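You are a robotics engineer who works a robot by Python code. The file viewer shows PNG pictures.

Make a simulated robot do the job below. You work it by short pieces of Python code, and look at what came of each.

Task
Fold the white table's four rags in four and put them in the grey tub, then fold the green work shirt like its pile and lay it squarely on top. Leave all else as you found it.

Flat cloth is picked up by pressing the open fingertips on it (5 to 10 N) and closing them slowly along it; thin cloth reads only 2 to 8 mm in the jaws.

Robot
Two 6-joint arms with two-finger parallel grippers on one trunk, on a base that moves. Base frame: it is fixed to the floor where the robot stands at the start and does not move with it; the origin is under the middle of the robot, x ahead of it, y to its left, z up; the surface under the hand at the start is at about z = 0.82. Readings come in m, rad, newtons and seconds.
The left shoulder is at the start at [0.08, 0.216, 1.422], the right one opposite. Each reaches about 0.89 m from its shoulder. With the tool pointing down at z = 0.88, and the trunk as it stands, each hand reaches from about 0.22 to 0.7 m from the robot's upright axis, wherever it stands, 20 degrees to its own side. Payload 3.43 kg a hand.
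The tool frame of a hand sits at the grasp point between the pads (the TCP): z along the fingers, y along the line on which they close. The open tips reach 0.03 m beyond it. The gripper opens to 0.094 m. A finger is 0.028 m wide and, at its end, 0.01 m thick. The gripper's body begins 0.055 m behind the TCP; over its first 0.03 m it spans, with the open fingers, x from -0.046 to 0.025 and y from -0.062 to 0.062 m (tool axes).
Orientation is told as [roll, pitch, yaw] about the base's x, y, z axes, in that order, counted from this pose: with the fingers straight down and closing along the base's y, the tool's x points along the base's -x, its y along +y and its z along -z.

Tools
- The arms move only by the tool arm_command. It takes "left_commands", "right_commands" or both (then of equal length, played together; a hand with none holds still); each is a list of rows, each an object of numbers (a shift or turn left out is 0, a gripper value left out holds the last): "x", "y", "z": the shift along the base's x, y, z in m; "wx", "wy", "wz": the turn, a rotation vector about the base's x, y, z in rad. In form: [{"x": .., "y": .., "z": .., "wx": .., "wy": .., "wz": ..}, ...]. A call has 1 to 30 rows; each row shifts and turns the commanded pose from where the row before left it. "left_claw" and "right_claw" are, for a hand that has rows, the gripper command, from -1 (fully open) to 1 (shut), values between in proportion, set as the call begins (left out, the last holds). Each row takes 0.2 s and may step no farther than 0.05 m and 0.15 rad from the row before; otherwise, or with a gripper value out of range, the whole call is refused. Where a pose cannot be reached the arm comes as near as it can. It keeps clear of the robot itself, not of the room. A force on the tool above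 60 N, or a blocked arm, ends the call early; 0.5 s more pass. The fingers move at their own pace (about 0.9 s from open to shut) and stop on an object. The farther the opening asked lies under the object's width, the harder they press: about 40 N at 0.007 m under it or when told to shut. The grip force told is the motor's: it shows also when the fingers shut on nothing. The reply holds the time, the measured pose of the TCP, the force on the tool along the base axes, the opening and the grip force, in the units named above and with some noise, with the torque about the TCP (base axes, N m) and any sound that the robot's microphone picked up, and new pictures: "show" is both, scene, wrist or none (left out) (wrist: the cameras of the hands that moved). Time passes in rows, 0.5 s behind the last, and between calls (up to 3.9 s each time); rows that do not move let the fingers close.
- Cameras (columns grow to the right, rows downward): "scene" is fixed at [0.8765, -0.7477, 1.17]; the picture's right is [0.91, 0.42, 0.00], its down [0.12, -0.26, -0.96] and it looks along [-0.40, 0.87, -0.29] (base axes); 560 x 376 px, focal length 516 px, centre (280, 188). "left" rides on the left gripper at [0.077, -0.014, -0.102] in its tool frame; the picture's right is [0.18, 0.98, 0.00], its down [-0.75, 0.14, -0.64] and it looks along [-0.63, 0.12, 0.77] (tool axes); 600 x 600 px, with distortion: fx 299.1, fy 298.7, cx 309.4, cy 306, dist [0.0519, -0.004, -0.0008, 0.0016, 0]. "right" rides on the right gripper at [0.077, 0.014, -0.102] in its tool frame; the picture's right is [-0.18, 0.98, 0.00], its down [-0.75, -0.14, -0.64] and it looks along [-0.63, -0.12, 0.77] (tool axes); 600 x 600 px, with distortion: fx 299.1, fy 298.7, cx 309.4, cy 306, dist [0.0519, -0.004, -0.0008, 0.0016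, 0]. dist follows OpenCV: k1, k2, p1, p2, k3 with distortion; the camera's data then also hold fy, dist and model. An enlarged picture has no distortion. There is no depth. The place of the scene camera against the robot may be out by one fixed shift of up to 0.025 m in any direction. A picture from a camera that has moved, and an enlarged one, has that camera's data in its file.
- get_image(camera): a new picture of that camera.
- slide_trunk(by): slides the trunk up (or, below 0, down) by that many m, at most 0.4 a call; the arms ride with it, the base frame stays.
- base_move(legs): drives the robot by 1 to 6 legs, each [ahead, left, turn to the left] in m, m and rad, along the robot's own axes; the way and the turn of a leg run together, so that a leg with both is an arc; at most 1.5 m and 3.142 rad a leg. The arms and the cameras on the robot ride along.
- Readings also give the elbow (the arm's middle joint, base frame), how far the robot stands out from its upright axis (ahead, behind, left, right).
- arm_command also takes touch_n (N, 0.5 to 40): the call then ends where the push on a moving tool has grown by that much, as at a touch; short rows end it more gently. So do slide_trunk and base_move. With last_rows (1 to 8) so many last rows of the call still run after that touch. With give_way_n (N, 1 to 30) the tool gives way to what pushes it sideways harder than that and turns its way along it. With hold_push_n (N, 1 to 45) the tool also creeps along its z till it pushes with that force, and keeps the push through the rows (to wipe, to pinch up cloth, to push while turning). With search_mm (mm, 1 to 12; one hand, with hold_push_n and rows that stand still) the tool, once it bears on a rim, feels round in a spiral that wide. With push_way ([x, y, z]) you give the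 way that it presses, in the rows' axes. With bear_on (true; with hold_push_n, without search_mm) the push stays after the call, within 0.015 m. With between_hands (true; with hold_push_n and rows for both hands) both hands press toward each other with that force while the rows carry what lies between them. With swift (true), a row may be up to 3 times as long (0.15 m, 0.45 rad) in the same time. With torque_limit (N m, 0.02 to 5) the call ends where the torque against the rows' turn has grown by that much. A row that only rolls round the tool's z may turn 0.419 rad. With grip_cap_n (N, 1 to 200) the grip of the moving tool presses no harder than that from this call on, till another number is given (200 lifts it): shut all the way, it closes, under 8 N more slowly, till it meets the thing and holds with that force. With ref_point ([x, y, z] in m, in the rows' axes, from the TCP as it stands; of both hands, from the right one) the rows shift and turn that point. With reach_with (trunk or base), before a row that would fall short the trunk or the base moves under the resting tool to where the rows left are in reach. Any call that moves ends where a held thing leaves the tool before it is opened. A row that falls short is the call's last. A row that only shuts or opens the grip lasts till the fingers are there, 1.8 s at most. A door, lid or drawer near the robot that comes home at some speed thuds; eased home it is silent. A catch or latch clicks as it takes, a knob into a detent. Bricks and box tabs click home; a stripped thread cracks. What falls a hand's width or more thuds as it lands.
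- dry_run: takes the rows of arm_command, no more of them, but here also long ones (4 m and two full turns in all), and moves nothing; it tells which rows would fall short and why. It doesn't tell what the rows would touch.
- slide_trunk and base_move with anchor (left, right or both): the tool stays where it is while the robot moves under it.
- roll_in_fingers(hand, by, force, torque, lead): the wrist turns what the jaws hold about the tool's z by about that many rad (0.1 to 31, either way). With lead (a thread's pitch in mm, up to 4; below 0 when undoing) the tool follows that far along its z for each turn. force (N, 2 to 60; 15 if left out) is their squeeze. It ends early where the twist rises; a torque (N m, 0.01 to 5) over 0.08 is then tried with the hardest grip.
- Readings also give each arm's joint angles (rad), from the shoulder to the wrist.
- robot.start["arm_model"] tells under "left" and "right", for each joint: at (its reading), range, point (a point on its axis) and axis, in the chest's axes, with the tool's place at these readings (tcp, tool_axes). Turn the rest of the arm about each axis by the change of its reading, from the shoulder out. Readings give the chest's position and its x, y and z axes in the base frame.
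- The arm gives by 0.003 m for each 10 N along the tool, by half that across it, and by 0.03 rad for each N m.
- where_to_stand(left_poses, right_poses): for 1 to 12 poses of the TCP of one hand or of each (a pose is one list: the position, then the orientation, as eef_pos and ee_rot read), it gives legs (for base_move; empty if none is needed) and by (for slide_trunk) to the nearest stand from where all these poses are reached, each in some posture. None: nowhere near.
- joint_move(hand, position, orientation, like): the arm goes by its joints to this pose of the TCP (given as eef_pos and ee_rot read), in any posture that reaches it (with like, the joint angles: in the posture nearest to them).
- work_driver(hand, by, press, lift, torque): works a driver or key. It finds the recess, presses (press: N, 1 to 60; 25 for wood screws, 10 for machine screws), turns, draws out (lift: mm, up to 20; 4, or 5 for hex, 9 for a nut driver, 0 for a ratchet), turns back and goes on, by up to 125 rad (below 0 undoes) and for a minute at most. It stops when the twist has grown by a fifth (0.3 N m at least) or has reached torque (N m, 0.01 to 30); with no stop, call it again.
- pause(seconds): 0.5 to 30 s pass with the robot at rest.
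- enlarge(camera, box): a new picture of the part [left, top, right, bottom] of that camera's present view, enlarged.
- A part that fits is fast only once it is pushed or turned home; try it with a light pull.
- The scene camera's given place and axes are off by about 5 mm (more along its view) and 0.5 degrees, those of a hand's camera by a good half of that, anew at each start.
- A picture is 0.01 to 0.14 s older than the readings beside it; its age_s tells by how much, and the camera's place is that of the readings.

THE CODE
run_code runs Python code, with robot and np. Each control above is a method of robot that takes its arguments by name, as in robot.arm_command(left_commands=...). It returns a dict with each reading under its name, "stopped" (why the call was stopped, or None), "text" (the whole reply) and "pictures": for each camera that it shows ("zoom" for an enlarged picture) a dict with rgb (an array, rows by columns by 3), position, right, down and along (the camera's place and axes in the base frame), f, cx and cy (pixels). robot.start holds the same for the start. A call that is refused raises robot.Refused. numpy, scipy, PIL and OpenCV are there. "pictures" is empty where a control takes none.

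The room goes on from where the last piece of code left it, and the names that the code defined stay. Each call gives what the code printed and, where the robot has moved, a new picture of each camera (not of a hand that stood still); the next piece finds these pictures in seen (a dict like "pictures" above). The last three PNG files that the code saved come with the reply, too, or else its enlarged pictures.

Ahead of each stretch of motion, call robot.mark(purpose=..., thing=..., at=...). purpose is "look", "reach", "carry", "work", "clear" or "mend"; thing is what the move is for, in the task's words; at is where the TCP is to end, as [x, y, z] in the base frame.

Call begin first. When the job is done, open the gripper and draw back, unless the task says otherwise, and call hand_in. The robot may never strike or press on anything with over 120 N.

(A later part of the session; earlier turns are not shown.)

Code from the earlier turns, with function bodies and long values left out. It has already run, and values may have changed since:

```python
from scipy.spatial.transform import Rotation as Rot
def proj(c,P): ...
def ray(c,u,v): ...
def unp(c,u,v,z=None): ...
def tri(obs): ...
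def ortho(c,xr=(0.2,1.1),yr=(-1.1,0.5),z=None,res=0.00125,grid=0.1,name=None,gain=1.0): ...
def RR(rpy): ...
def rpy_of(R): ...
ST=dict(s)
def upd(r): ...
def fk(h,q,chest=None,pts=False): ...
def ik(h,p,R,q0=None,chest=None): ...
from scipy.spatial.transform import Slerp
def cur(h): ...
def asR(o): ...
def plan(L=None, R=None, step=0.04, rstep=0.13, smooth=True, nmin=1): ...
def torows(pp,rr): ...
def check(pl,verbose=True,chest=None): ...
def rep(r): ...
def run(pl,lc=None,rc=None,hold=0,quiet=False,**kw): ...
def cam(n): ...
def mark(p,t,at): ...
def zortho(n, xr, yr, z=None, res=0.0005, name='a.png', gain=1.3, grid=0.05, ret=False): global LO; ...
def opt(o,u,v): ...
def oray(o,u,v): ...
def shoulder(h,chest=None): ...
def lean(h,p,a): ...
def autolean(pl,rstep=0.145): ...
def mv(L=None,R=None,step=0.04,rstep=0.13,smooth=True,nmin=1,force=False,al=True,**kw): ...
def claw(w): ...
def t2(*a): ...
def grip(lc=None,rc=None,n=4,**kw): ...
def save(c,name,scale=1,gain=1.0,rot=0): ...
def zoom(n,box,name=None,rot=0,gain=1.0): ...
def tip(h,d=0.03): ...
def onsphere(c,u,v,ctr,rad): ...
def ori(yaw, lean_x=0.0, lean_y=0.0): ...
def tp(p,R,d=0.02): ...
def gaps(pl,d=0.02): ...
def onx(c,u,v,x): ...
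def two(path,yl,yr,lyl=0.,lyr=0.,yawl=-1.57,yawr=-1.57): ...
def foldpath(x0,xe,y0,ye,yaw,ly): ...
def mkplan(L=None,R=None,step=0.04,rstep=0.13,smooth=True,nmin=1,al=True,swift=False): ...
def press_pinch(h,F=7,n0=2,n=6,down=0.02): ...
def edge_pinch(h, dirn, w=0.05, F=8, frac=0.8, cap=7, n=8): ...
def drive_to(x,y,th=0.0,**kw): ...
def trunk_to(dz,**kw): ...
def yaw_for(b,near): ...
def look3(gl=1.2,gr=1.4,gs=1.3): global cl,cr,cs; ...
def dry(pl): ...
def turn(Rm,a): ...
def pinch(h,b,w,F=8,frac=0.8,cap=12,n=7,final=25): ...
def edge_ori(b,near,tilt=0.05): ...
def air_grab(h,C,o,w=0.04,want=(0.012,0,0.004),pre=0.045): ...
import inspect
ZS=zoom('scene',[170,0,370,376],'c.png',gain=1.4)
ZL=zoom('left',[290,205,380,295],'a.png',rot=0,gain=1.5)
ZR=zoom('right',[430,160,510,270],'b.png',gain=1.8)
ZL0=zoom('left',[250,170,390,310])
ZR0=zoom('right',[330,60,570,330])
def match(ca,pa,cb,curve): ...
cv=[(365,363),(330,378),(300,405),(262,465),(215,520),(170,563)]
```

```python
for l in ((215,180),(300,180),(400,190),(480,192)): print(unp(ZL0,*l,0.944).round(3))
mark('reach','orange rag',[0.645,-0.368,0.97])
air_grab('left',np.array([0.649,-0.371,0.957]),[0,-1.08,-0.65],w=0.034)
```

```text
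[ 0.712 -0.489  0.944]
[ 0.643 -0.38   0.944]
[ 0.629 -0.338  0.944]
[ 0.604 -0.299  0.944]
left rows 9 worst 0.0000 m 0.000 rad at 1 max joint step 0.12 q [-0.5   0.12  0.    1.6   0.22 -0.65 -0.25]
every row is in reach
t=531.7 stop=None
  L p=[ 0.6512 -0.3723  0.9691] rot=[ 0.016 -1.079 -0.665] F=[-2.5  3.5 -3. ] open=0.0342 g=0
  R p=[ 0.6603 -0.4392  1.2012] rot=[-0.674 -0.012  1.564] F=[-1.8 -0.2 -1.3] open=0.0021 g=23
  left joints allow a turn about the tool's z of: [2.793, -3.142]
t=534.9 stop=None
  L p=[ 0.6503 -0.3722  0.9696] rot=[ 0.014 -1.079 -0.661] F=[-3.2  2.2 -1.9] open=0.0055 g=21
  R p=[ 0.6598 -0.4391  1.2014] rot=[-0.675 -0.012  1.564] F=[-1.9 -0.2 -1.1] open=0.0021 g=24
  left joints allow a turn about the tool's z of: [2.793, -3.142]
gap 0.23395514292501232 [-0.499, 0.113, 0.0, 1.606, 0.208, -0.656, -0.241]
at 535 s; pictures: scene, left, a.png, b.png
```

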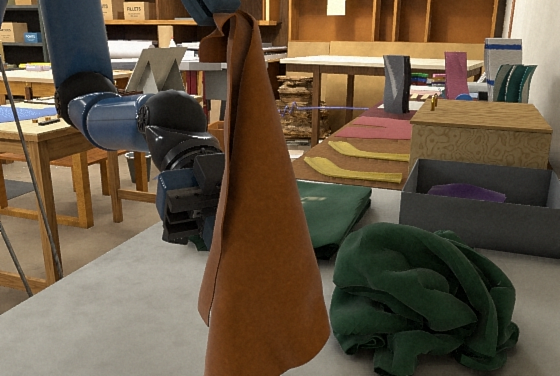

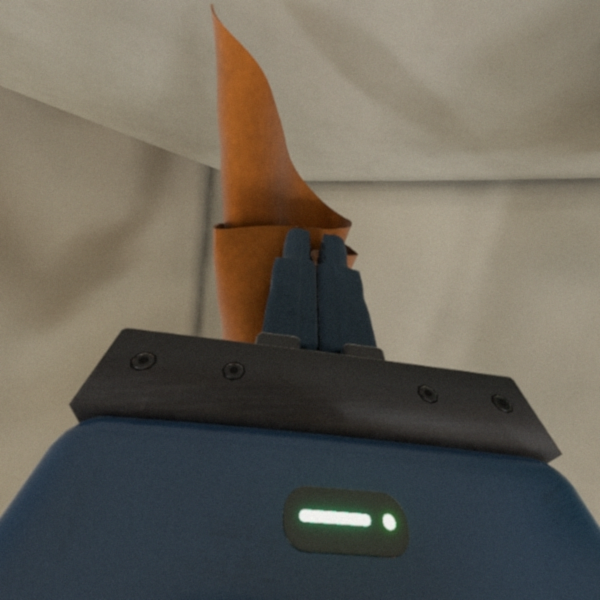

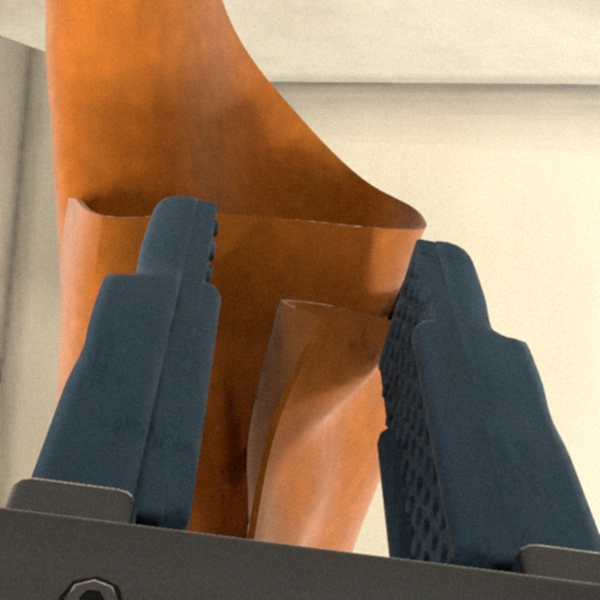

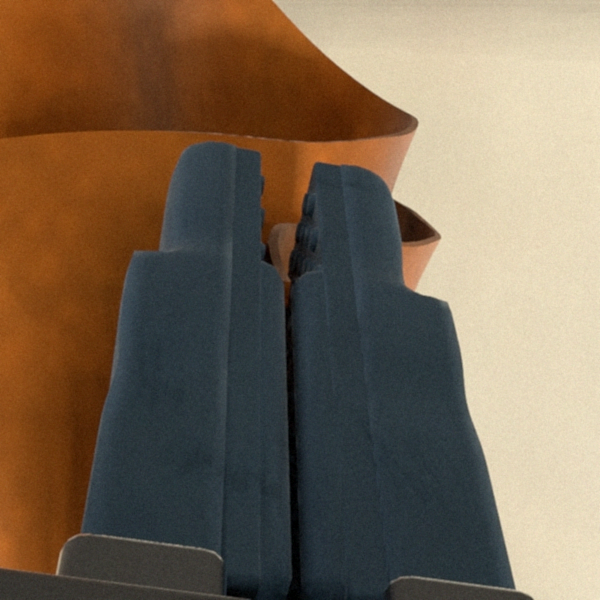

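```python
mark('work','orange rag',[0.665,-0.326,1.13])
oL=ori(-1.57,0.3);oR=ori(1.57,0.3)
R0=cur('left')[1];sl=Slerp([0,1],Rot.from_matrix([R0,oL]))
pl=mkplan(L=[([0.655,-0.335,1.01],sl(0.33).as_matrix()),([0.66,-0.322,1.08],sl(0.7).as_matrix()),([0.665,-0.326,1.135],oL)],
          R=[([0.662,-0.49,1.185],ori(1.57,0.55)),([0.664,-0.55,1.155],ori(1.57,0.42)),([0.665,-0.576,1.135],oR)],step=0.03,rstep=0.11)
print(gaps(pl,0.02))
if check(pl) and dry(pl): run(pl)
```

```text
[0.227 0.228 0.229 0.23  0.23  0.23  0.23  0.229 0.229 0.229 0.228 0.228
 0.228 0.228 0.225 0.222 0.224 0.227 0.227 0.228 0.229 0.231 0.233 0.236
 0.239 0.242 0.244 0.246 0.248 0.25 ]
left rows 29 worst 0.0000 m 0.000 rad at 26 max joint step 2.65 q [-0.52  0.62  0.    1.7  -0.16 -1.97 -1.14]
right rows 29 worst 0.0000 m 0.000 rad at 26 max joint step 1.29 q [ 0.16  0.45  0.    1.99  0.06 -1.98 -1.7 ]
left hand would fall short: row 14, 15, 16, 17, 19, 20, 22, 27 (row 14: the arm would meet the other arm; short by 0.005 m and 0.035 rad; no clear posture reaches the last pose from here; it does with the base 0.0 m ahead and -0.2 to the left; with reach_with the robot looks for a place from which the rows are in reach)
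right hand would fall short: row 9, 13, 16, 18, 19, 20, 21, 23 (row 9: joint 5 at its end (1 is at the shoulder); short by 0.006 m and 0.017 rad; another posture of the arm reaches the last pose; with reach_with the robot looks for a place from which the rows are in reach)
at 536 s; pictures: scene
```

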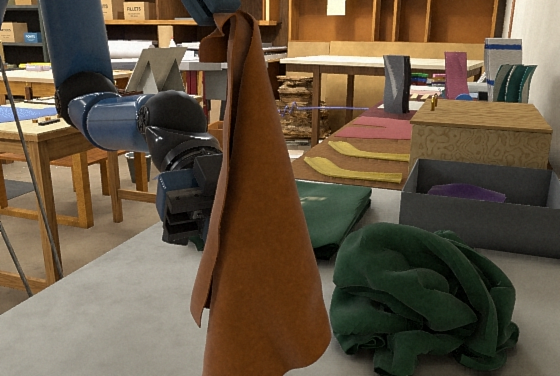

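```python
look3()
```

```text
at 538 s; pictures: a.png, b.png, c.png
```

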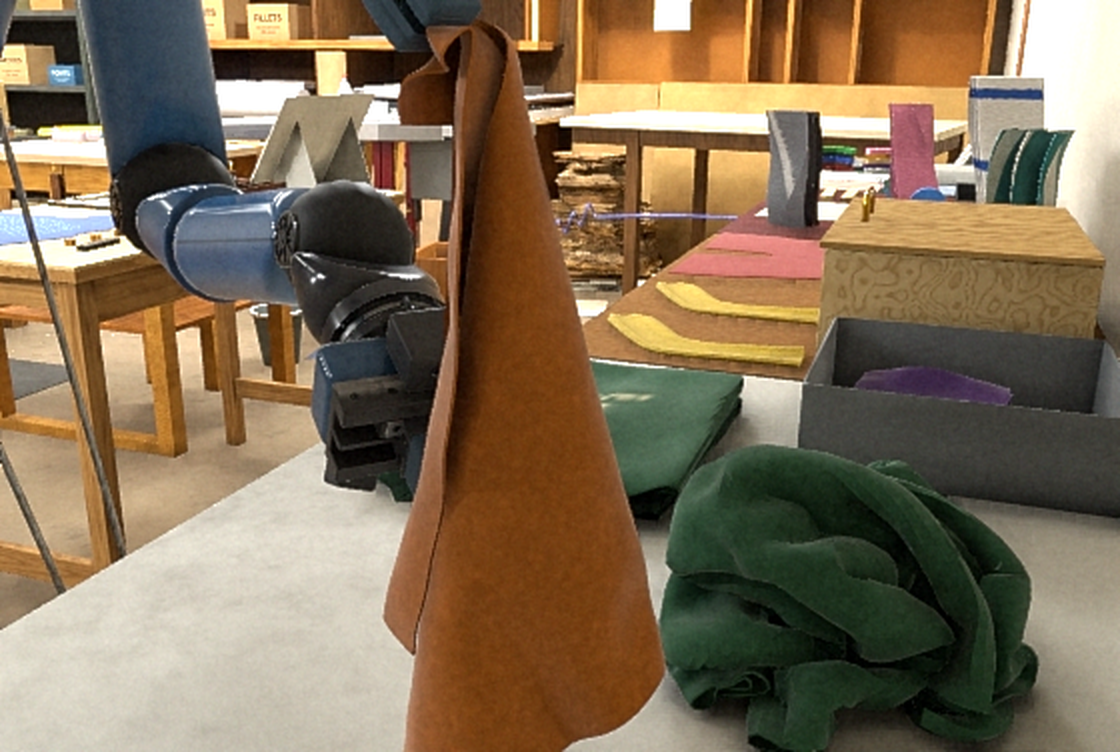

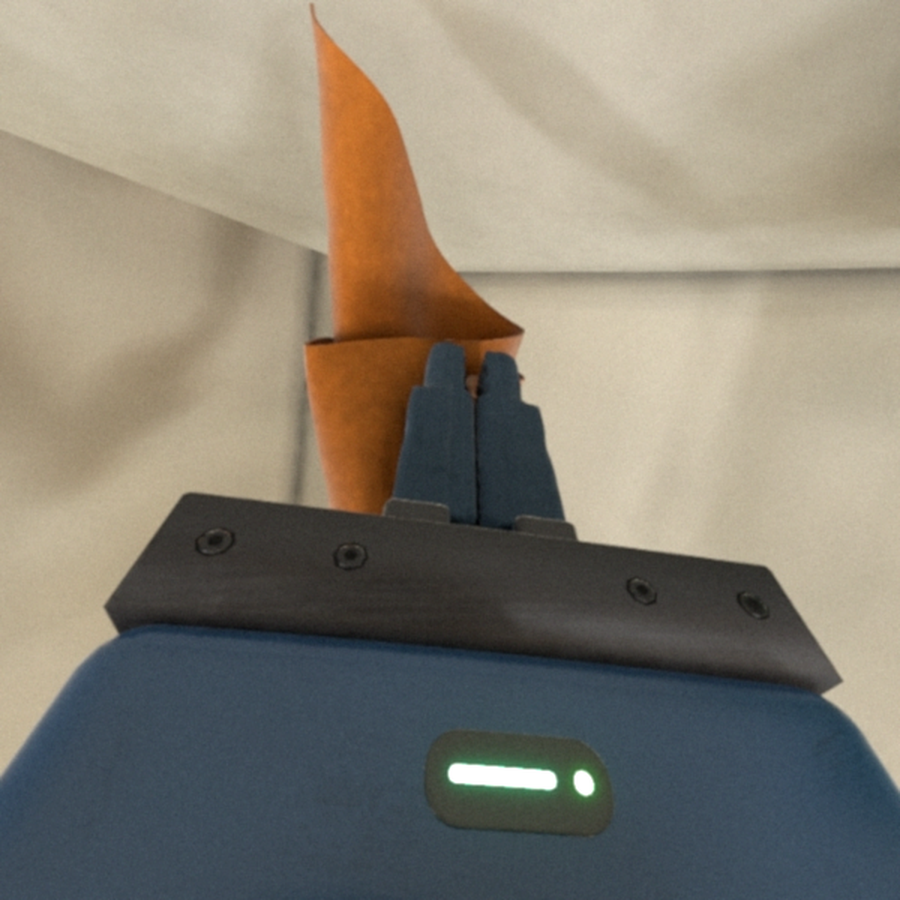

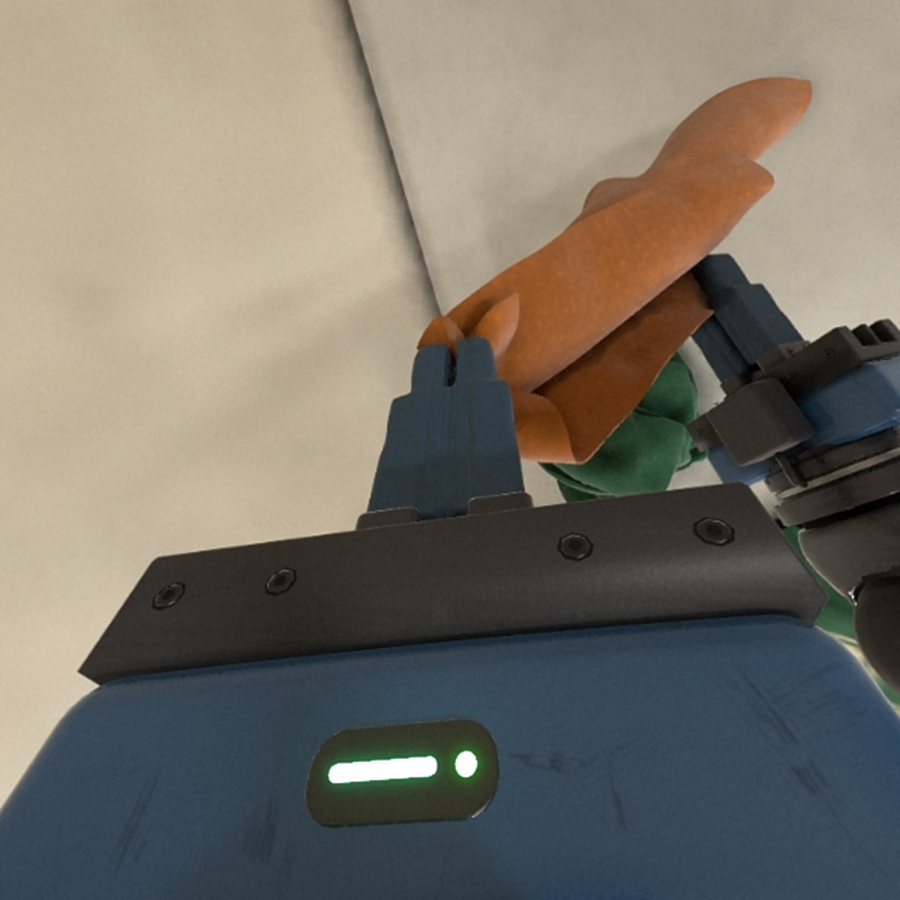

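```python
def show(pl):
    for h,(pp,rr) in pl.items():
        q=np.array(ST[h+'_joint angles'])
        for i in range(len(pp)):
            q,e,er=ik(h,pp[i],rr[i].as_matrix(),q);print(h[0],i,pp[i].round(3),rr[i].as_matrix()[:,2].round(2),q.round(2),'%.3f %.2f'%(e,er))
pl=mkplan(L=[([0.655,-0.335,1.01],sl(0.33).as_matrix()),([0.66,-0.322,1.08],sl(0.7).as_matrix()),([0.665,-0.326,1.135],oL)],
          R=[([0.662,-0.49,1.185],ori(1.57,0.55)),([0.664,-0.55,1.155],ori(1.57,0.42)),([0.665,-0.576,1.135],oR)],step=0.03,rstep=0.11,al=False)
show(pl)
```

```text
l 0 [ 0.65  -0.372  0.97 ] [ 0.27 -0.88  0.39] [-0.27  0.61  0.    0.22 -0.89  1.45  0.04] 0.004 0.02
l 1 [ 0.65  -0.369  0.97 ] [ 0.34 -0.89  0.32] [-0.26  0.7   0.    0.03 -0.88  1.46 -0.  ] 0.005 0.03
l 2 [ 0.65  -0.366  0.971] [ 0.4  -0.89  0.23] [-0.26  0.7   0.    0.03 -0.88  1.41  0.03] 0.016 0.08
l 3 [ 0.651 -0.363  0.972] [ 0.46 -0.88  0.14] [-0.26  0.7   0.    0.03 -0.89  1.36  0.07] 0.027 0.14
l 4 [ 0.651 -0.36   0.974] [ 0.5  -0.86  0.05] [-0.25  0.71  0.    0.03 -0.9   1.31  0.11] 0.039 0.19
l 5 [ 0.651 -0.357  0.976] [ 0.54 -0.84 -0.04] [-0.24  0.71  0.    0.03 -0.93  1.26  0.16] 0.050 0.25
l 6 [ 0.652 -0.355  0.979] [ 0.57 -0.81 -0.13] [-0.24  0.73  0.    0.03 -0.96  1.21  0.22] 0.062 0.30
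l 7 [ 0.652 -0.352  0.983] [ 0.59 -0.77 -0.23] [-0.23  0.74  0.    0.03 -1.01  1.16  0.29] 0.075 0.35
l 8 [ 0.652 -0.349  0.987] [ 0.61 -0.73 -0.32] [-0.22  0.77  0.    0.03 -1.09  1.11  0.39] 0.087 0.40
l 9 [ 0.653 -0.346  0.991] [ 0.61 -0.68 -0.41] [-0.2   0.8   0.    0.03 -1.22  1.05  0.54] 0.099 0.44
l 10 [ 0.653 -0.343  0.996] [ 0.6  -0.62 -0.5 ] [-0.19  0.86  0.    0.03 -1.43  1.    0.77] 0.111 0.48
l 11 [ 0.654 -0.34   1.001] [ 0.59 -0.56 -0.58] [-0.19  0.95  0.    0.03 -1.78  0.97  1.15] 0.120 0.51
l 12 [ 0.655 -0.337  1.006] [ 0.57 -0.5  -0.66] [-0.25  1.07  0.    0.03 -2.25  0.98  1.69] 0.124 0.52
l 13 [ 0.655 -0.334  1.013] [ 0.53 -0.44 -0.72] [-0.32  1.15  0.    0.03 -2.6   1.04  2.07] 0.120 0.53
l 14 [ 0.656 -0.33   1.027] [ 0.5  -0.4  -0.77] [-0.36  1.21  0.    0.03 -2.77  1.14  2.17] 0.115 0.53
l 15 [ 0.658 -0.326  1.046] [ 0.46 -0.35 -0.81] [-0.37  1.26  0.    0.03 -2.86  1.24  2.19] 0.110 0.53
l 16 [ 0.659 -0.323  1.065] [ 0.42 -0.3  -0.85] [-0.36  1.29  0.    0.03 -2.86  1.32  2.13] 0.106 0.53
l 17 [ 0.66  -0.322  1.079] [ 0.39 -0.25 -0.89] [-0.36  1.32  0.    0.03 -2.86  1.39  2.07] 0.101 0.52
l 18 [ 0.661 -0.322  1.087] [ 0.38 -0.22 -0.9 ] [-0.36  1.33  0.    0.03 -2.86  1.41  2.05] 0.099 0.52
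l 19 [ 0.661 -0.322  1.094] [ 0.37 -0.2  -0.91] [-0.36  1.35  0.    0.03 -2.86  1.44  2.04] 0.098 0.53
l 20 [ 0.662 -0.322  1.101] [ 0.36 -0.19 -0.91] [-0.36  1.36  0.    0.03 -2.86  1.46  2.02] 0.097 0.53
l 21 [ 0.662 -0.322  1.107] [ 0.35 -0.17 -0.92] [-0.36  1.37  0.    0.03 -2.86  1.48  2.01] 0.095 0.53
l 22 [ 0.663 -0.322  1.113] [ 0.34 -0.15 -0.93] [-0.36  1.38  0.    0.03 -2.86  1.5   1.99] 0.094 0.53
l 23 [ 0.663 -0.322  1.119] [ 0.34 -0.13 -0.93] [-0.36  1.39  0.    0.03 -2.86  1.52  1.98] 0.092 0.54
l 24 [ 0.664 -0.323  1.123] [ 0.33 -0.11 -0.94] [-0.36  1.4   0.    0.03 -2.86  1.54  1.97] 0.091 0.54
l 25 [ 0.664 -0.323  1.127] [ 0.32 -0.08 -0.94] [-0.36  1.4   0.    0.03 -2.86  1.55  1.95] 0.089 0.54
l 26 [ 0.665 -0.324  1.131] [ 0.31 -0.06 -0.95] [-0.36  1.41  0.    0.03 -2.86  1.56  1.94] 0.088 0.55
l 27 [ 0.665 -0.324  1.133] [ 0.31 -0.04 -0.95] [-0.36  1.41  0.    0.03 -2.86  1.58  1.92] 0.086 0.55
l 28 [ 0.665 -0.325  1.134] [ 0.3  -0.02 -0.95] [-0.37  1.42  0.    0.03 -2.86  1.58  1.91] 0.085 0.56
l 29 [ 0.665 -0.326  1.135] [ 0.3  -0.   -0.96] [-0.37  1.42  0.    0.03 -2.86  1.59  1.9 ] 0.083 0.57
r 0 [ 0.66  -0.439  1.201] [ 0.71  0.7  -0.03] [ 0.22  0.13  0.    2.05  1.19 -1.12 -1.38] 0.000 0.00
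r 1 [ 0.66  -0.44   1.201] [ 0.71  0.7  -0.04] [ 0.22  0.13  0.    2.05  1.19 -1.13 -1.36] 0.000 0.00
r 2 [ 0.66  -0.441  1.201] [ 0.71  0.7  -0.04] [ 0.22  0.14  0.    2.05  1.18 -1.14 -1.35] 0.000 0.00
r 3 [ 0.66  -0.443  1.2  ] [ 0.71  0.7  -0.05] [ 0.23  0.14  0.    2.05  1.18 -1.15 -1.34] 0.000 0.00
r 4 [ 0.66  -0.445  1.2  ] [ 0.71  0.7  -0.06] [ 0.23  0.14  0.    2.05  1.18 -1.16 -1.34] 0.000 0.00
r 5 [ 0.66  -0.449  1.199] [ 0.71  0.7  -0.07] [ 0.24  0.15  0.    2.04  1.18 -1.18 -1.33] 0.000 0.00
r 6 [ 0.66  -0.452  1.197] [ 0.71  0.7  -0.07] [ 0.25  0.15  0.    2.04  1.18 -1.19 -1.32] 0.000 0.00
r 7 [ 0.661 -0.457  1.196] [ 0.71  0.7  -0.08] [ 0.26  0.15  0.    2.03  1.18 -1.2  -1.32] 0.000 0.00
r 8 [ 0.661 -0.462  1.195] [ 0.71  0.7  -0.09] [ 0.28  0.16  0.    2.03  1.18 -1.22 -1.32] 0.000 0.00
r 9 [ 0.661 -0.467  1.193] [ 0.7  0.7 -0.1] [ 0.29  0.16  0.    2.02  1.19 -1.23 -1.32] 0.000 0.00
r 10 [ 0.661 -0.473  1.191] [ 0.7   0.7  -0.11] [ 0.3   0.17  0.    2.01  1.19 -1.25 -1.32] 0.000 0.00
r 11 [ 0.662 -0.479  1.189] [ 0.7   0.7  -0.11] [ 0.32  0.17  0.    2.    1.2  -1.27 -1.32] 0.000 0.00
r 12 [ 0.662 -0.486  1.187] [ 0.7   0.7  -0.12] [ 0.33  0.18  0.    1.99  1.21 -1.28 -1.32] 0.000 0.00
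r 13 [ 0.662 -0.493  1.184] [ 0.7   0.7  -0.13] [ 0.35  0.19  0.    1.98  1.21 -1.3  -1.31] 0.000 0.00
r 14 [ 0.663 -0.506  1.178] [ 0.69  0.7  -0.15] [ 0.38  0.2   0.    1.96  1.22 -1.34 -1.31] 0.000 0.00
r 15 [ 0.663 -0.523  1.169] [ 0.69  0.7  -0.17] [ 0.42  0.21  0.    1.92  1.23 -1.38 -1.32] 0.000 0.00
r 16 [ 0.664 -0.539  1.161] [ 0.68  0.7  -0.19] [ 0.45  0.23  0.    1.89  1.24 -1.41 -1.32] 0.000 0.00
r 17 [ 0.664 -0.549  1.155] [ 0.68  0.7  -0.21] [ 0.47  0.24  0.    1.86  1.24 -1.44 -1.32] 0.000 0.00
r 18 [ 0.664 -0.554  1.152] [ 0.66  0.69 -0.3 ] [ 0.47  0.27  0.    1.87  1.16 -1.51 -1.31] 0.000 0.00
r 19 [ 0.664 -0.557  1.15 ] [ 0.64  0.67 -0.39] [ 0.47  0.3   0.    1.89  1.08 -1.58 -1.31] 0.000 0.00
r 20 [ 0.664 -0.561  1.147] [ 0.61  0.63 -0.48] [ 0.45  0.33  0.    1.9   0.99 -1.65 -1.32] 0.000 0.00
r 21 [ 0.665 -0.564  1.145] [ 0.58  0.59 -0.56] [ 0.43  0.36  0.    1.91  0.91 -1.72 -1.33] 0.000 0.00
r 22 [ 0.665 -0.567  1.143] [ 0.55  0.54 -0.64] [ 0.41  0.39  0.    1.91  0.82 -1.79 -1.35] 0.000 0.00
r 23 [ 0.665 -0.569  1.141] [ 0.51  0.48 -0.71] [ 0.38  0.41  0.    1.92  0.73 -1.85 -1.38] 0.000 0.00
r 24 [ 0.665 -0.571  1.139] [ 0.48  0.41 -0.77] [ 0.35  0.44  0.    1.92  0.63 -1.91 -1.42] 0.000 0.00
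r 25 [ 0.665 -0.573  1.138] [ 0.44  0.34 -0.83] [ 0.32  0.46  0.    1.92  0.52 -1.96 -1.46] 0.000 0.00
r 26 [ 0.665 -0.574  1.137] [ 0.41  0.26 -0.88] [ 0.28  0.48  0.    1.92  0.42 -2.01 -1.51] 0.001 0.01
r 27 [ 0.665 -0.575  1.136] [ 0.37  0.18 -0.91] [ 0.24  0.48  0.    1.92  0.3  -2.01 -1.57] 0.005 0.04
r 28 [ 0.665 -0.576  1.135] [ 0.33  0.09 -0.94] [ 0.2   0.48  0.    1.92  0.18 -2.01 -1.63] 0.009 0.07
r 29 [ 0.665 -0.576  1.135] [ 0.3  -0.   -0.96] [ 0.16  0.48  0.    1.91  0.06 -2.01 -1.7 ] 0.012 0.09
at 538 s; pictures: none, as the robot has not moved
```

```python
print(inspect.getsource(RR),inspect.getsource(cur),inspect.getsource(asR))
R0=np.diag([-1.,1,-1])
print(cur('left'),fk('left',ST['left_joint angles']))
oL=ori(-1.57,0.3);oR=ori(1.57,0.3)
sl=Slerp([0,1],Rot.from_matrix([cur('left')[1],oL]))
pl=mkplan(L=[([0.655,-0.335,1.01],sl(0.33).as_matrix()),([0.66,-0.322,1.08],sl(0.7).as_matrix()),([0.665,-0.326,1.135],oL)],
          R=[([0.662,-0.49,1.185],ori(1.57,0.55)),([0.664,-0.55,1.155],ori(1.57,0.42)),([0.665,-0.576,1.135],oR)],step=0.03,rstep=0.11)
print(gaps(pl,0.02))
okp=check(pl) and dry(pl)
```

```text
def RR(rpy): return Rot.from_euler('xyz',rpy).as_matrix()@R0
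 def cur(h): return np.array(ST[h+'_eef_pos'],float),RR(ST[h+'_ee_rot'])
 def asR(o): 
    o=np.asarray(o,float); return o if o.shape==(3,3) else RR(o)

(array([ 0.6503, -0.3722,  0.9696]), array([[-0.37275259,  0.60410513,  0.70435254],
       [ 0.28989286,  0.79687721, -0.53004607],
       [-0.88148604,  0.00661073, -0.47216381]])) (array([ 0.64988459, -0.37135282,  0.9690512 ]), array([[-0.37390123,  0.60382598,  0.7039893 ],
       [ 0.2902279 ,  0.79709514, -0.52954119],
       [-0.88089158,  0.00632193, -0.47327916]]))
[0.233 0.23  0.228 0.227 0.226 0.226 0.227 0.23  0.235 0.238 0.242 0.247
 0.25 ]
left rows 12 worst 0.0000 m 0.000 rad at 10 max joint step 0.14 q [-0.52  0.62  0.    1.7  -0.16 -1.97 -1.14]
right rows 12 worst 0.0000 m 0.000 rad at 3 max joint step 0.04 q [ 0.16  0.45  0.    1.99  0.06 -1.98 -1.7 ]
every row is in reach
at 542 s; pictures: scene
```

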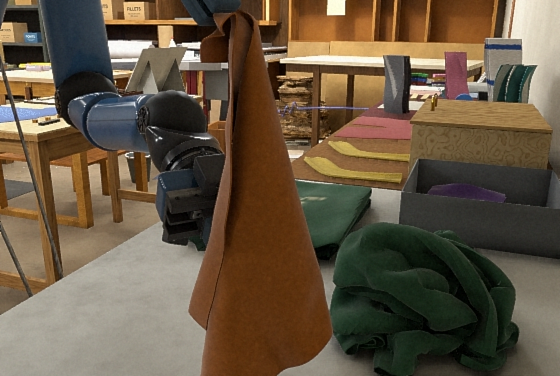

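```python
run(pl)
```

```text
t=548.5 stop=None
  L p=[ 0.6653 -0.327   1.1346] rot=[ 0.368 -0.037 -1.566] F=[-2.   3.9 -0.5] open=0.0056 g=23
  R p=[ 0.665  -0.5762  1.1352] rot=[-0.459  0.023  1.571] F=[-1.3 -1.1  0.3] open=0.0021 g=23
  left joints allow a turn about the tool's z of: [1.745, -4.014]
  right joints allow a turn about the tool's z of: [4.712, -1.222]
at 548 s; pictures: scene, right, left
```

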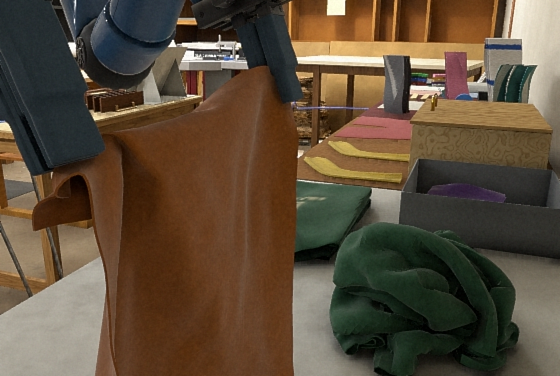

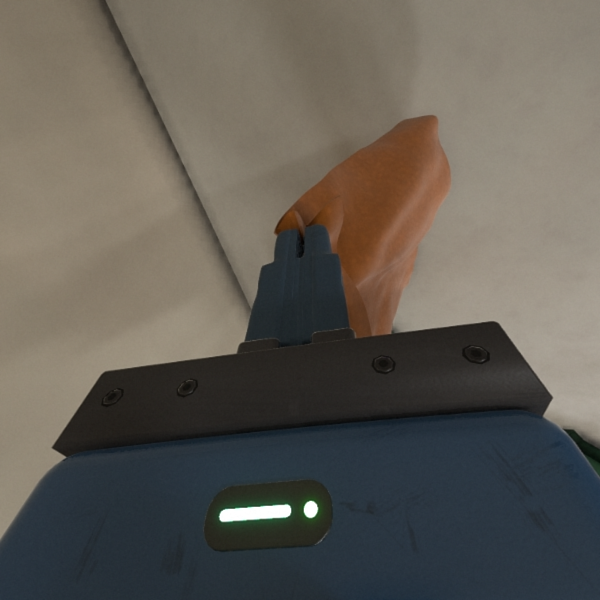

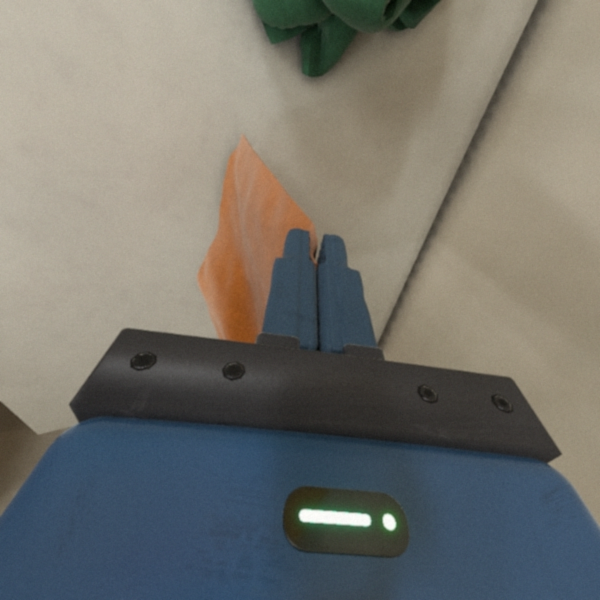

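```python
look3()
```

```text
at 550 s; pictures: a.png, b.png, c.png
```

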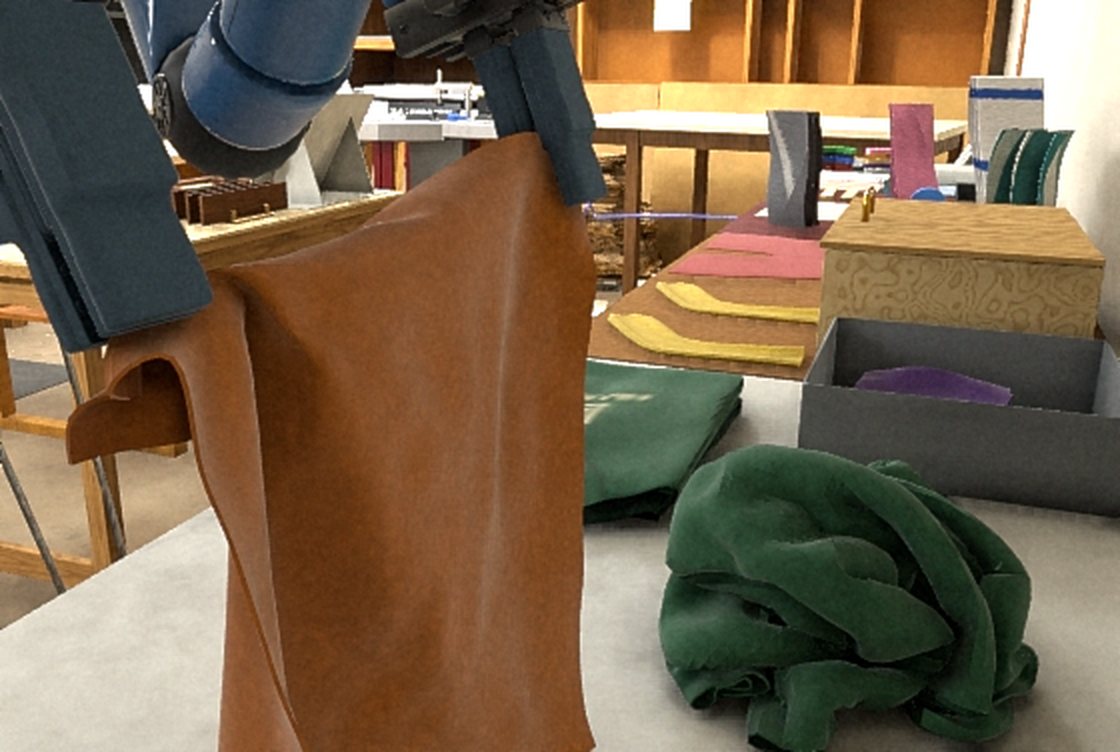

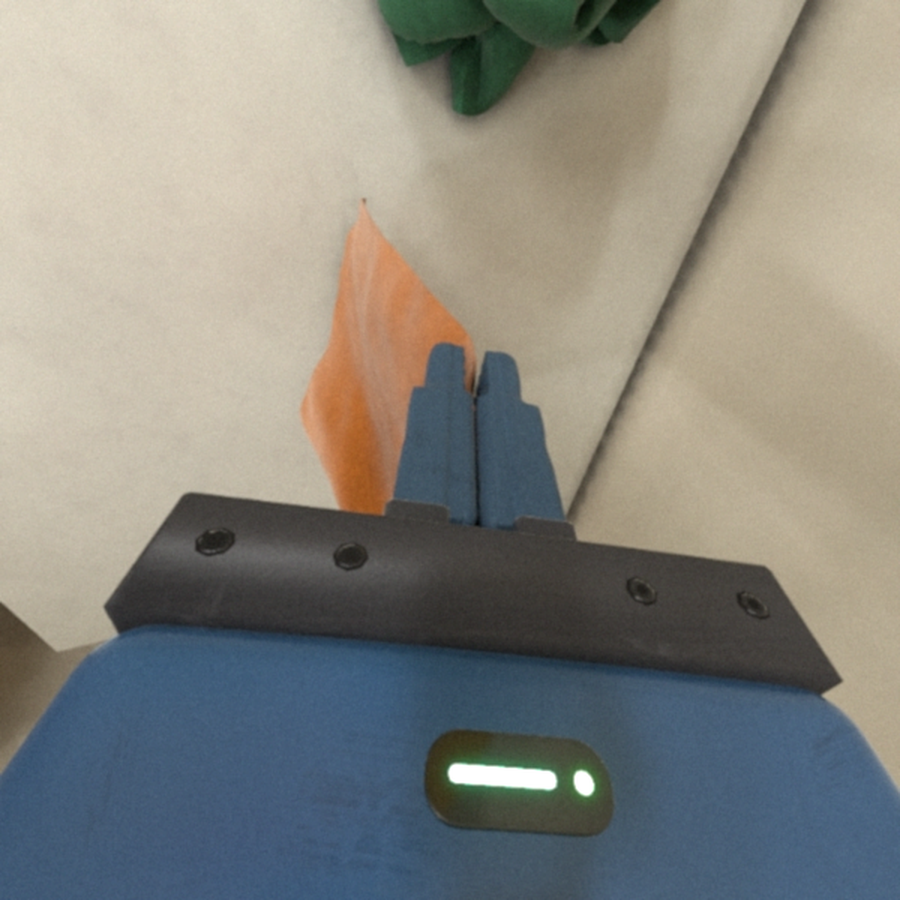

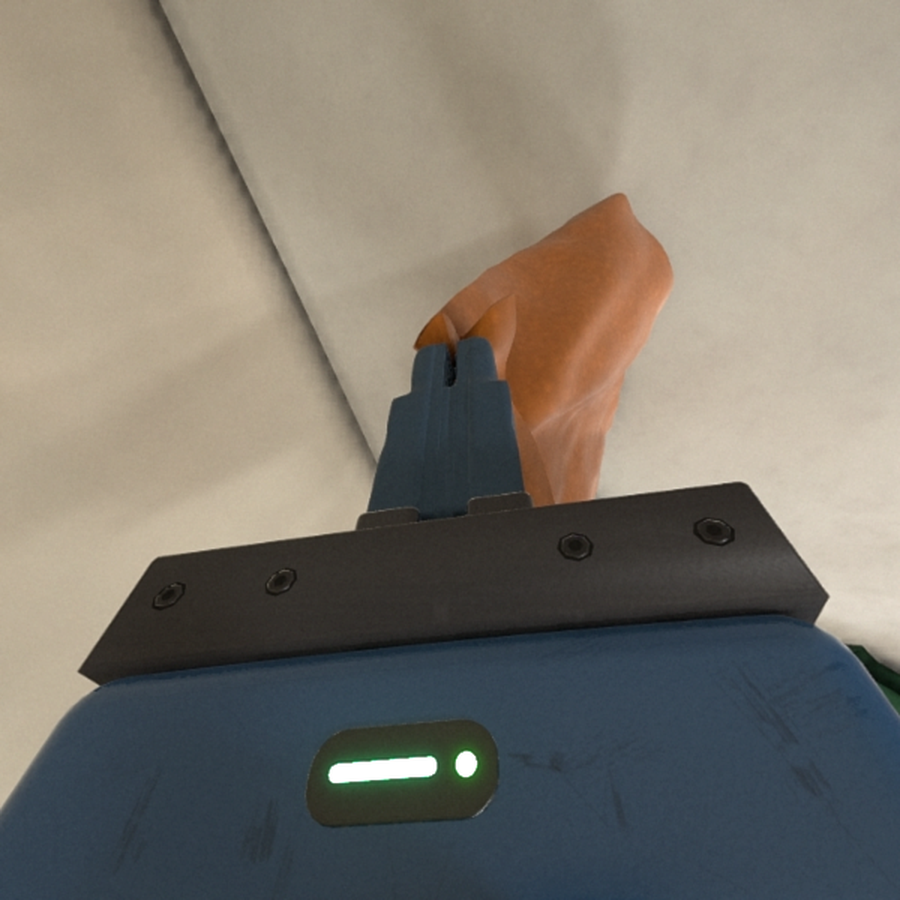

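```python
yl,yr=-0.335,-0.589
def TT(x,y,z,yaw,lx): return tp([x,y,z],ori(yaw,lx),0.03)
LW=[TT(0.58,yl,1.105,-1.57,0.55),TT(0.50,yl,1.095,-1.57,0.7),TT(0.505,yl,1.078,-1.57,0.65),TT(0.54,yl,1.052,-1.57,0.5),TT(0.61,yl,0.995,-1.57,0.3),TT(0.685,yl,0.94,-1.57,0.15)]
RW=[TT(0.58,yr,1.080,1.57,0.55),TT(0.50,yr,1.068,1.57,0.7),TT(0.505,yr,1.050,1.57,0.65),TT(0.54,yr,1.024,1.57,0.5),TT(0.607,yr,0.970,1.57,0.3),TT(0.678,yr,0.917,1.57,0.15)]
pl=mkplan(L=LW[:2],R=RW[:2],step=0.03);print(gaps(pl,0.02));check(pl);dry(pl)
pl2=mkplan(L=LW,R=RW,step=0.03);check(pl2);dry(pl2)
print([round(float(np.arccos(-r.as_matrix()[2,2])),2) for r in pl2['left'][1]]);print([round(float(np.arccos(-r.as_matrix()[2,2])),2) for r in pl2['right'][1]])
```

```text
[0.249 0.251 0.253 0.255 0.256 0.256 0.256 0.256]
left rows 7 worst 0.0000 m 0.000 rad at 2 max joint step 0.11 q [-0.94  0.15  0.    2.28 -0.58 -1.91 -0.98]
right rows 7 worst 0.0000 m 0.000 rad at 7 max joint step 0.21 q [ 0.45 -0.42  0.    2.56  0.35 -1.23 -2.01]
right hand would fall short: row 7 (row 7: the arm would meet the robot's body; short by 0.008 m and 0.035 rad; no clear posture reaches the last pose from here; it does with the base 0.0 m ahead and 0.1 to the left; it does with the tool turned by [-0.105, -0.192, -0.14] rad about the base axes; with reach_with the robot looks for a place from which the rows are in reach)
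left rows 15 worst 0.0000 m 0.000 rad at 2 max joint step 0.19 q [-0.49  0.62  0.    1.18 -0.07 -1.66 -1.09]
right rows 15 worst 0.0000 m 0.000 rad at 6 max joint step 0.17 q [ 0.17  0.41  0.    1.45  0.03 -1.71 -1.74]
every row is in reach
[0.37, 0.42, 0.47, 0.52, 0.57, 0.62, 0.68, 0.66, 0.56, 0.47, 0.41, 0.35, 0.29, 0.24, 0.2, 0.15]
[0.46, 0.48, 0.51, 0.54, 0.57, 0.62, 0.68, 0.66, 0.56, 0.47, 0.41, 0.35, 0.29, 0.24, 0.2, 0.15]
at 554 s; pictures: scene
```

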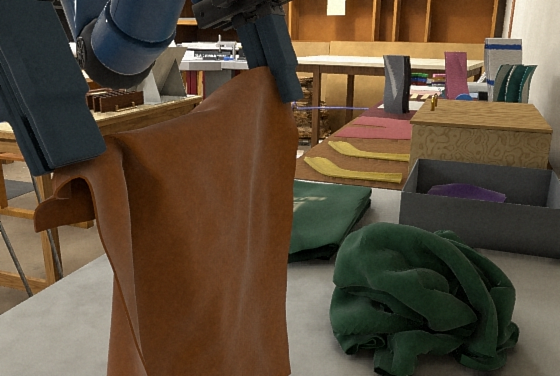

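```python
mark('work','orange rag',[0.50,-0.335,1.12])
pl=mkplan(L=[TT(0.60,yl,1.105,-1.57,0.5),TT(0.515,yl,1.10,-1.57,0.62)],R=[TT(0.60,yr,1.080,1.57,0.5),TT(0.515,yr,1.072,1.57,0.6)],step=0.018)
if check(pl) and dry(pl): run(pl)
```

```text
left rows 10 worst 0.0000 m 0.000 rad at 3 max joint step 0.08 q [-0.87  0.22  0.    2.24 -0.51 -1.98 -1.02]
right rows 10 worst 0.0000 m 0.000 rad at 9 max joint step 0.06 q [ 0.36 -0.08  0.    2.52  0.21 -1.86 -1.81]
every row is in reach
t=557.9 stop=None
  L p=[ 0.4977 -0.3347  1.1245] rot=[ 0.62   0.    -1.576] F=[-2.4  2.6 -0.7] open=0.0055 g=22
  R p=[ 0.4973 -0.5885  1.0967] rot=[-0.595 -0.002  1.567] F=[-1.7 -0.5 -1.2] open=0.0021 g=23
  left joints allow a turn about the tool's z of: [1.92, -4.014]
  right joints allow a turn about the tool's z of: [4.712, -1.047]
at 558 s; pictures: scene, right, left
```

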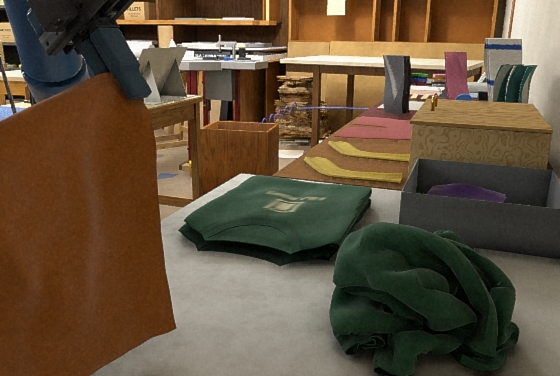

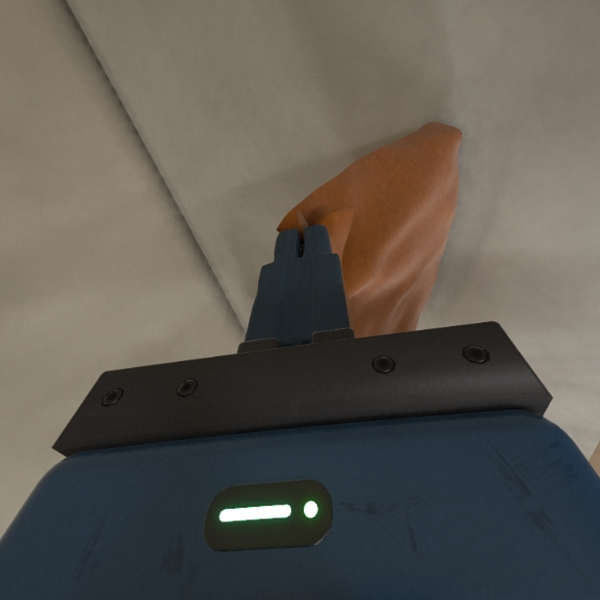

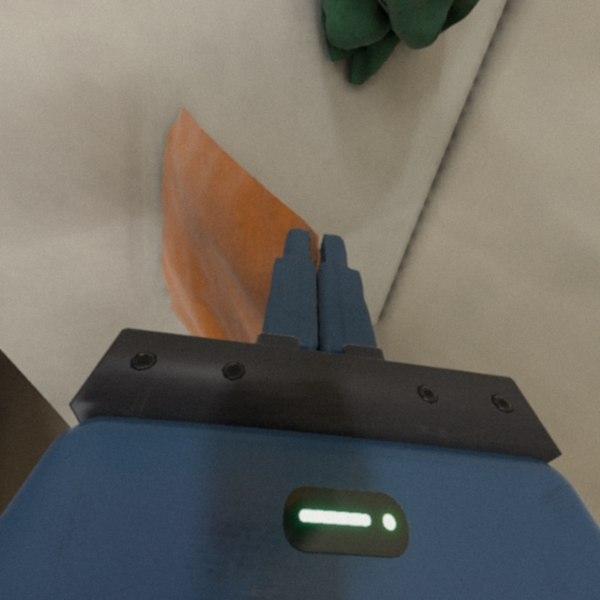

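```python
look3()
```

```text
at 559 s; pictures: a.png, b.png, c.png
```

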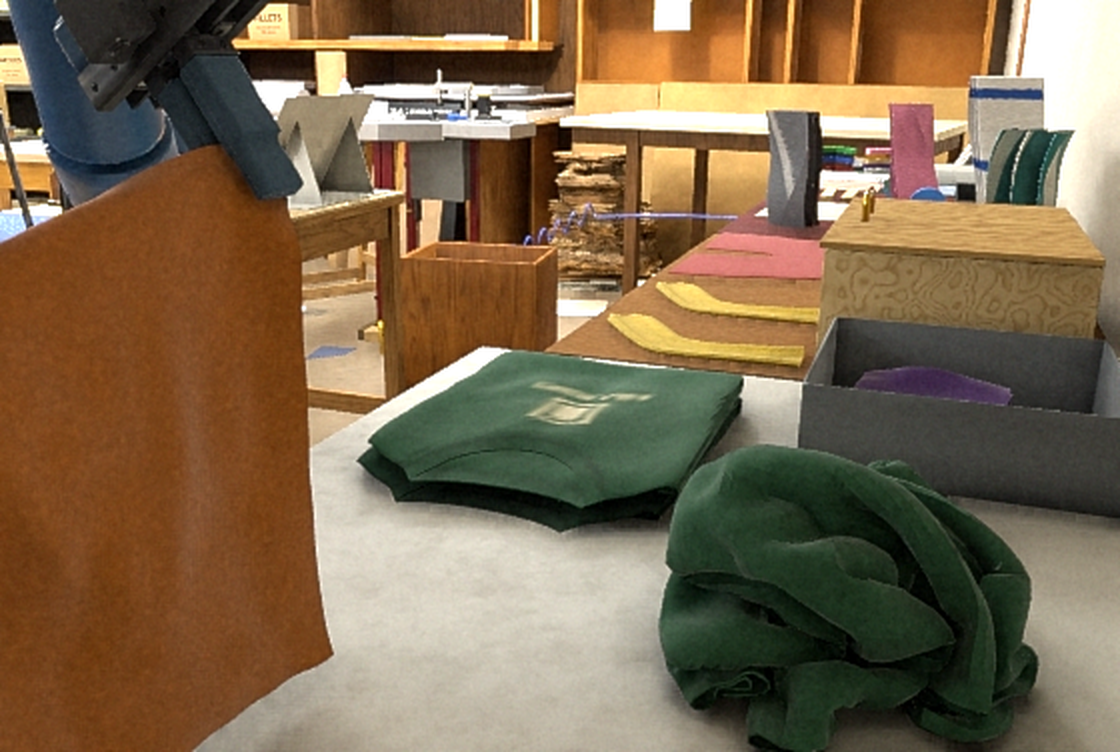

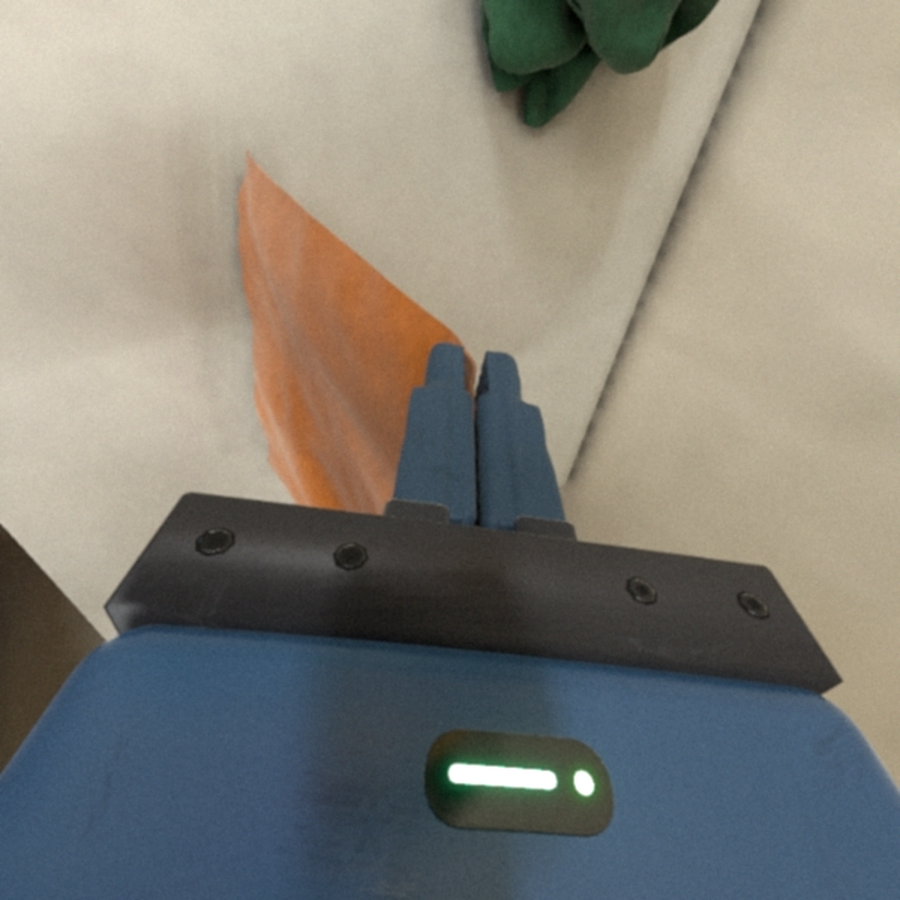

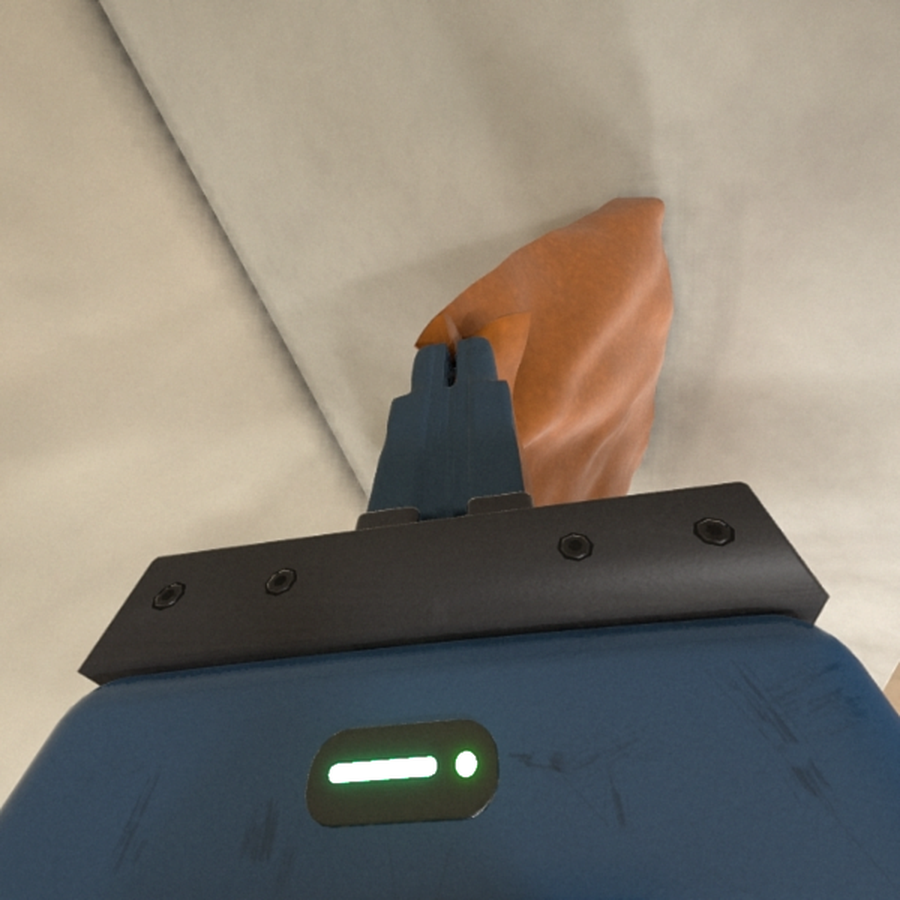

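```python
print(tri([(cam('scene'),166,328),(cam('left'),165.5,101)]))
LW=[TT(0.522,yl,1.080,-1.57,0.58),TT(0.555,yl,1.052,-1.57,0.48),TT(0.625,yl,0.995,-1.57,0.3),TT(0.70,yl,0.94,-1.57,0.15)]
RW=[TT(0.522,yr,1.052,1.57,0.58),TT(0.555,yr,1.024,1.57,0.48),TT(0.622,yr,0.970,1.57,0.3),TT(0.693,yr,0.917,1.57,0.15)]
pl=mkplan(L=LW,R=RW,step=0.025)
if check(pl) and dry(pl): run(pl)
zortho('left',(0.46,0.76),(-0.50,-0.26),z=0.823,res=0.0005,name='a.png',gain=1.3,grid=0.02);
zortho('right',(0.46,0.76),(-0.68,-0.44),z=0.823,res=0.0005,name='b.png',gain=1.5,grid=0.02);
```

```text
(array([ 0.5289488 , -0.32110202,  0.83485129]), [0.0018166047450994282, 0.001816604745099507])
left rows 11 worst 0.0000 m 0.000 rad at 9 max joint step 0.17 q [-0.48  0.67  0.    1.09 -0.07 -1.62 -1.1 ]
right rows 11 worst 0.0000 m 0.000 rad at 11 max joint step 0.14 q [ 0.17  0.46  0.    1.38  0.03 -1.69 -1.73]
every row is in reach
t=564.2 stop=None
  L p=[ 0.6954 -0.3354  0.969 ] rot=[ 0.154  0.002 -1.564] F=[-2.3 -0.6  0.8] open=0.0056 g=23
  R p=[ 0.6906 -0.5889  0.9461] rot=[-0.155  0.002  1.576] F=[-1.9 -1.  -0.2] open=0.0021 g=24
  left joints allow a turn about the tool's z of: [1.92, -4.014]
  right joints allow a turn about the tool's z of: [4.712, -1.222]
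at 565 s; pictures: scene, right, left, a.png, b.png
```

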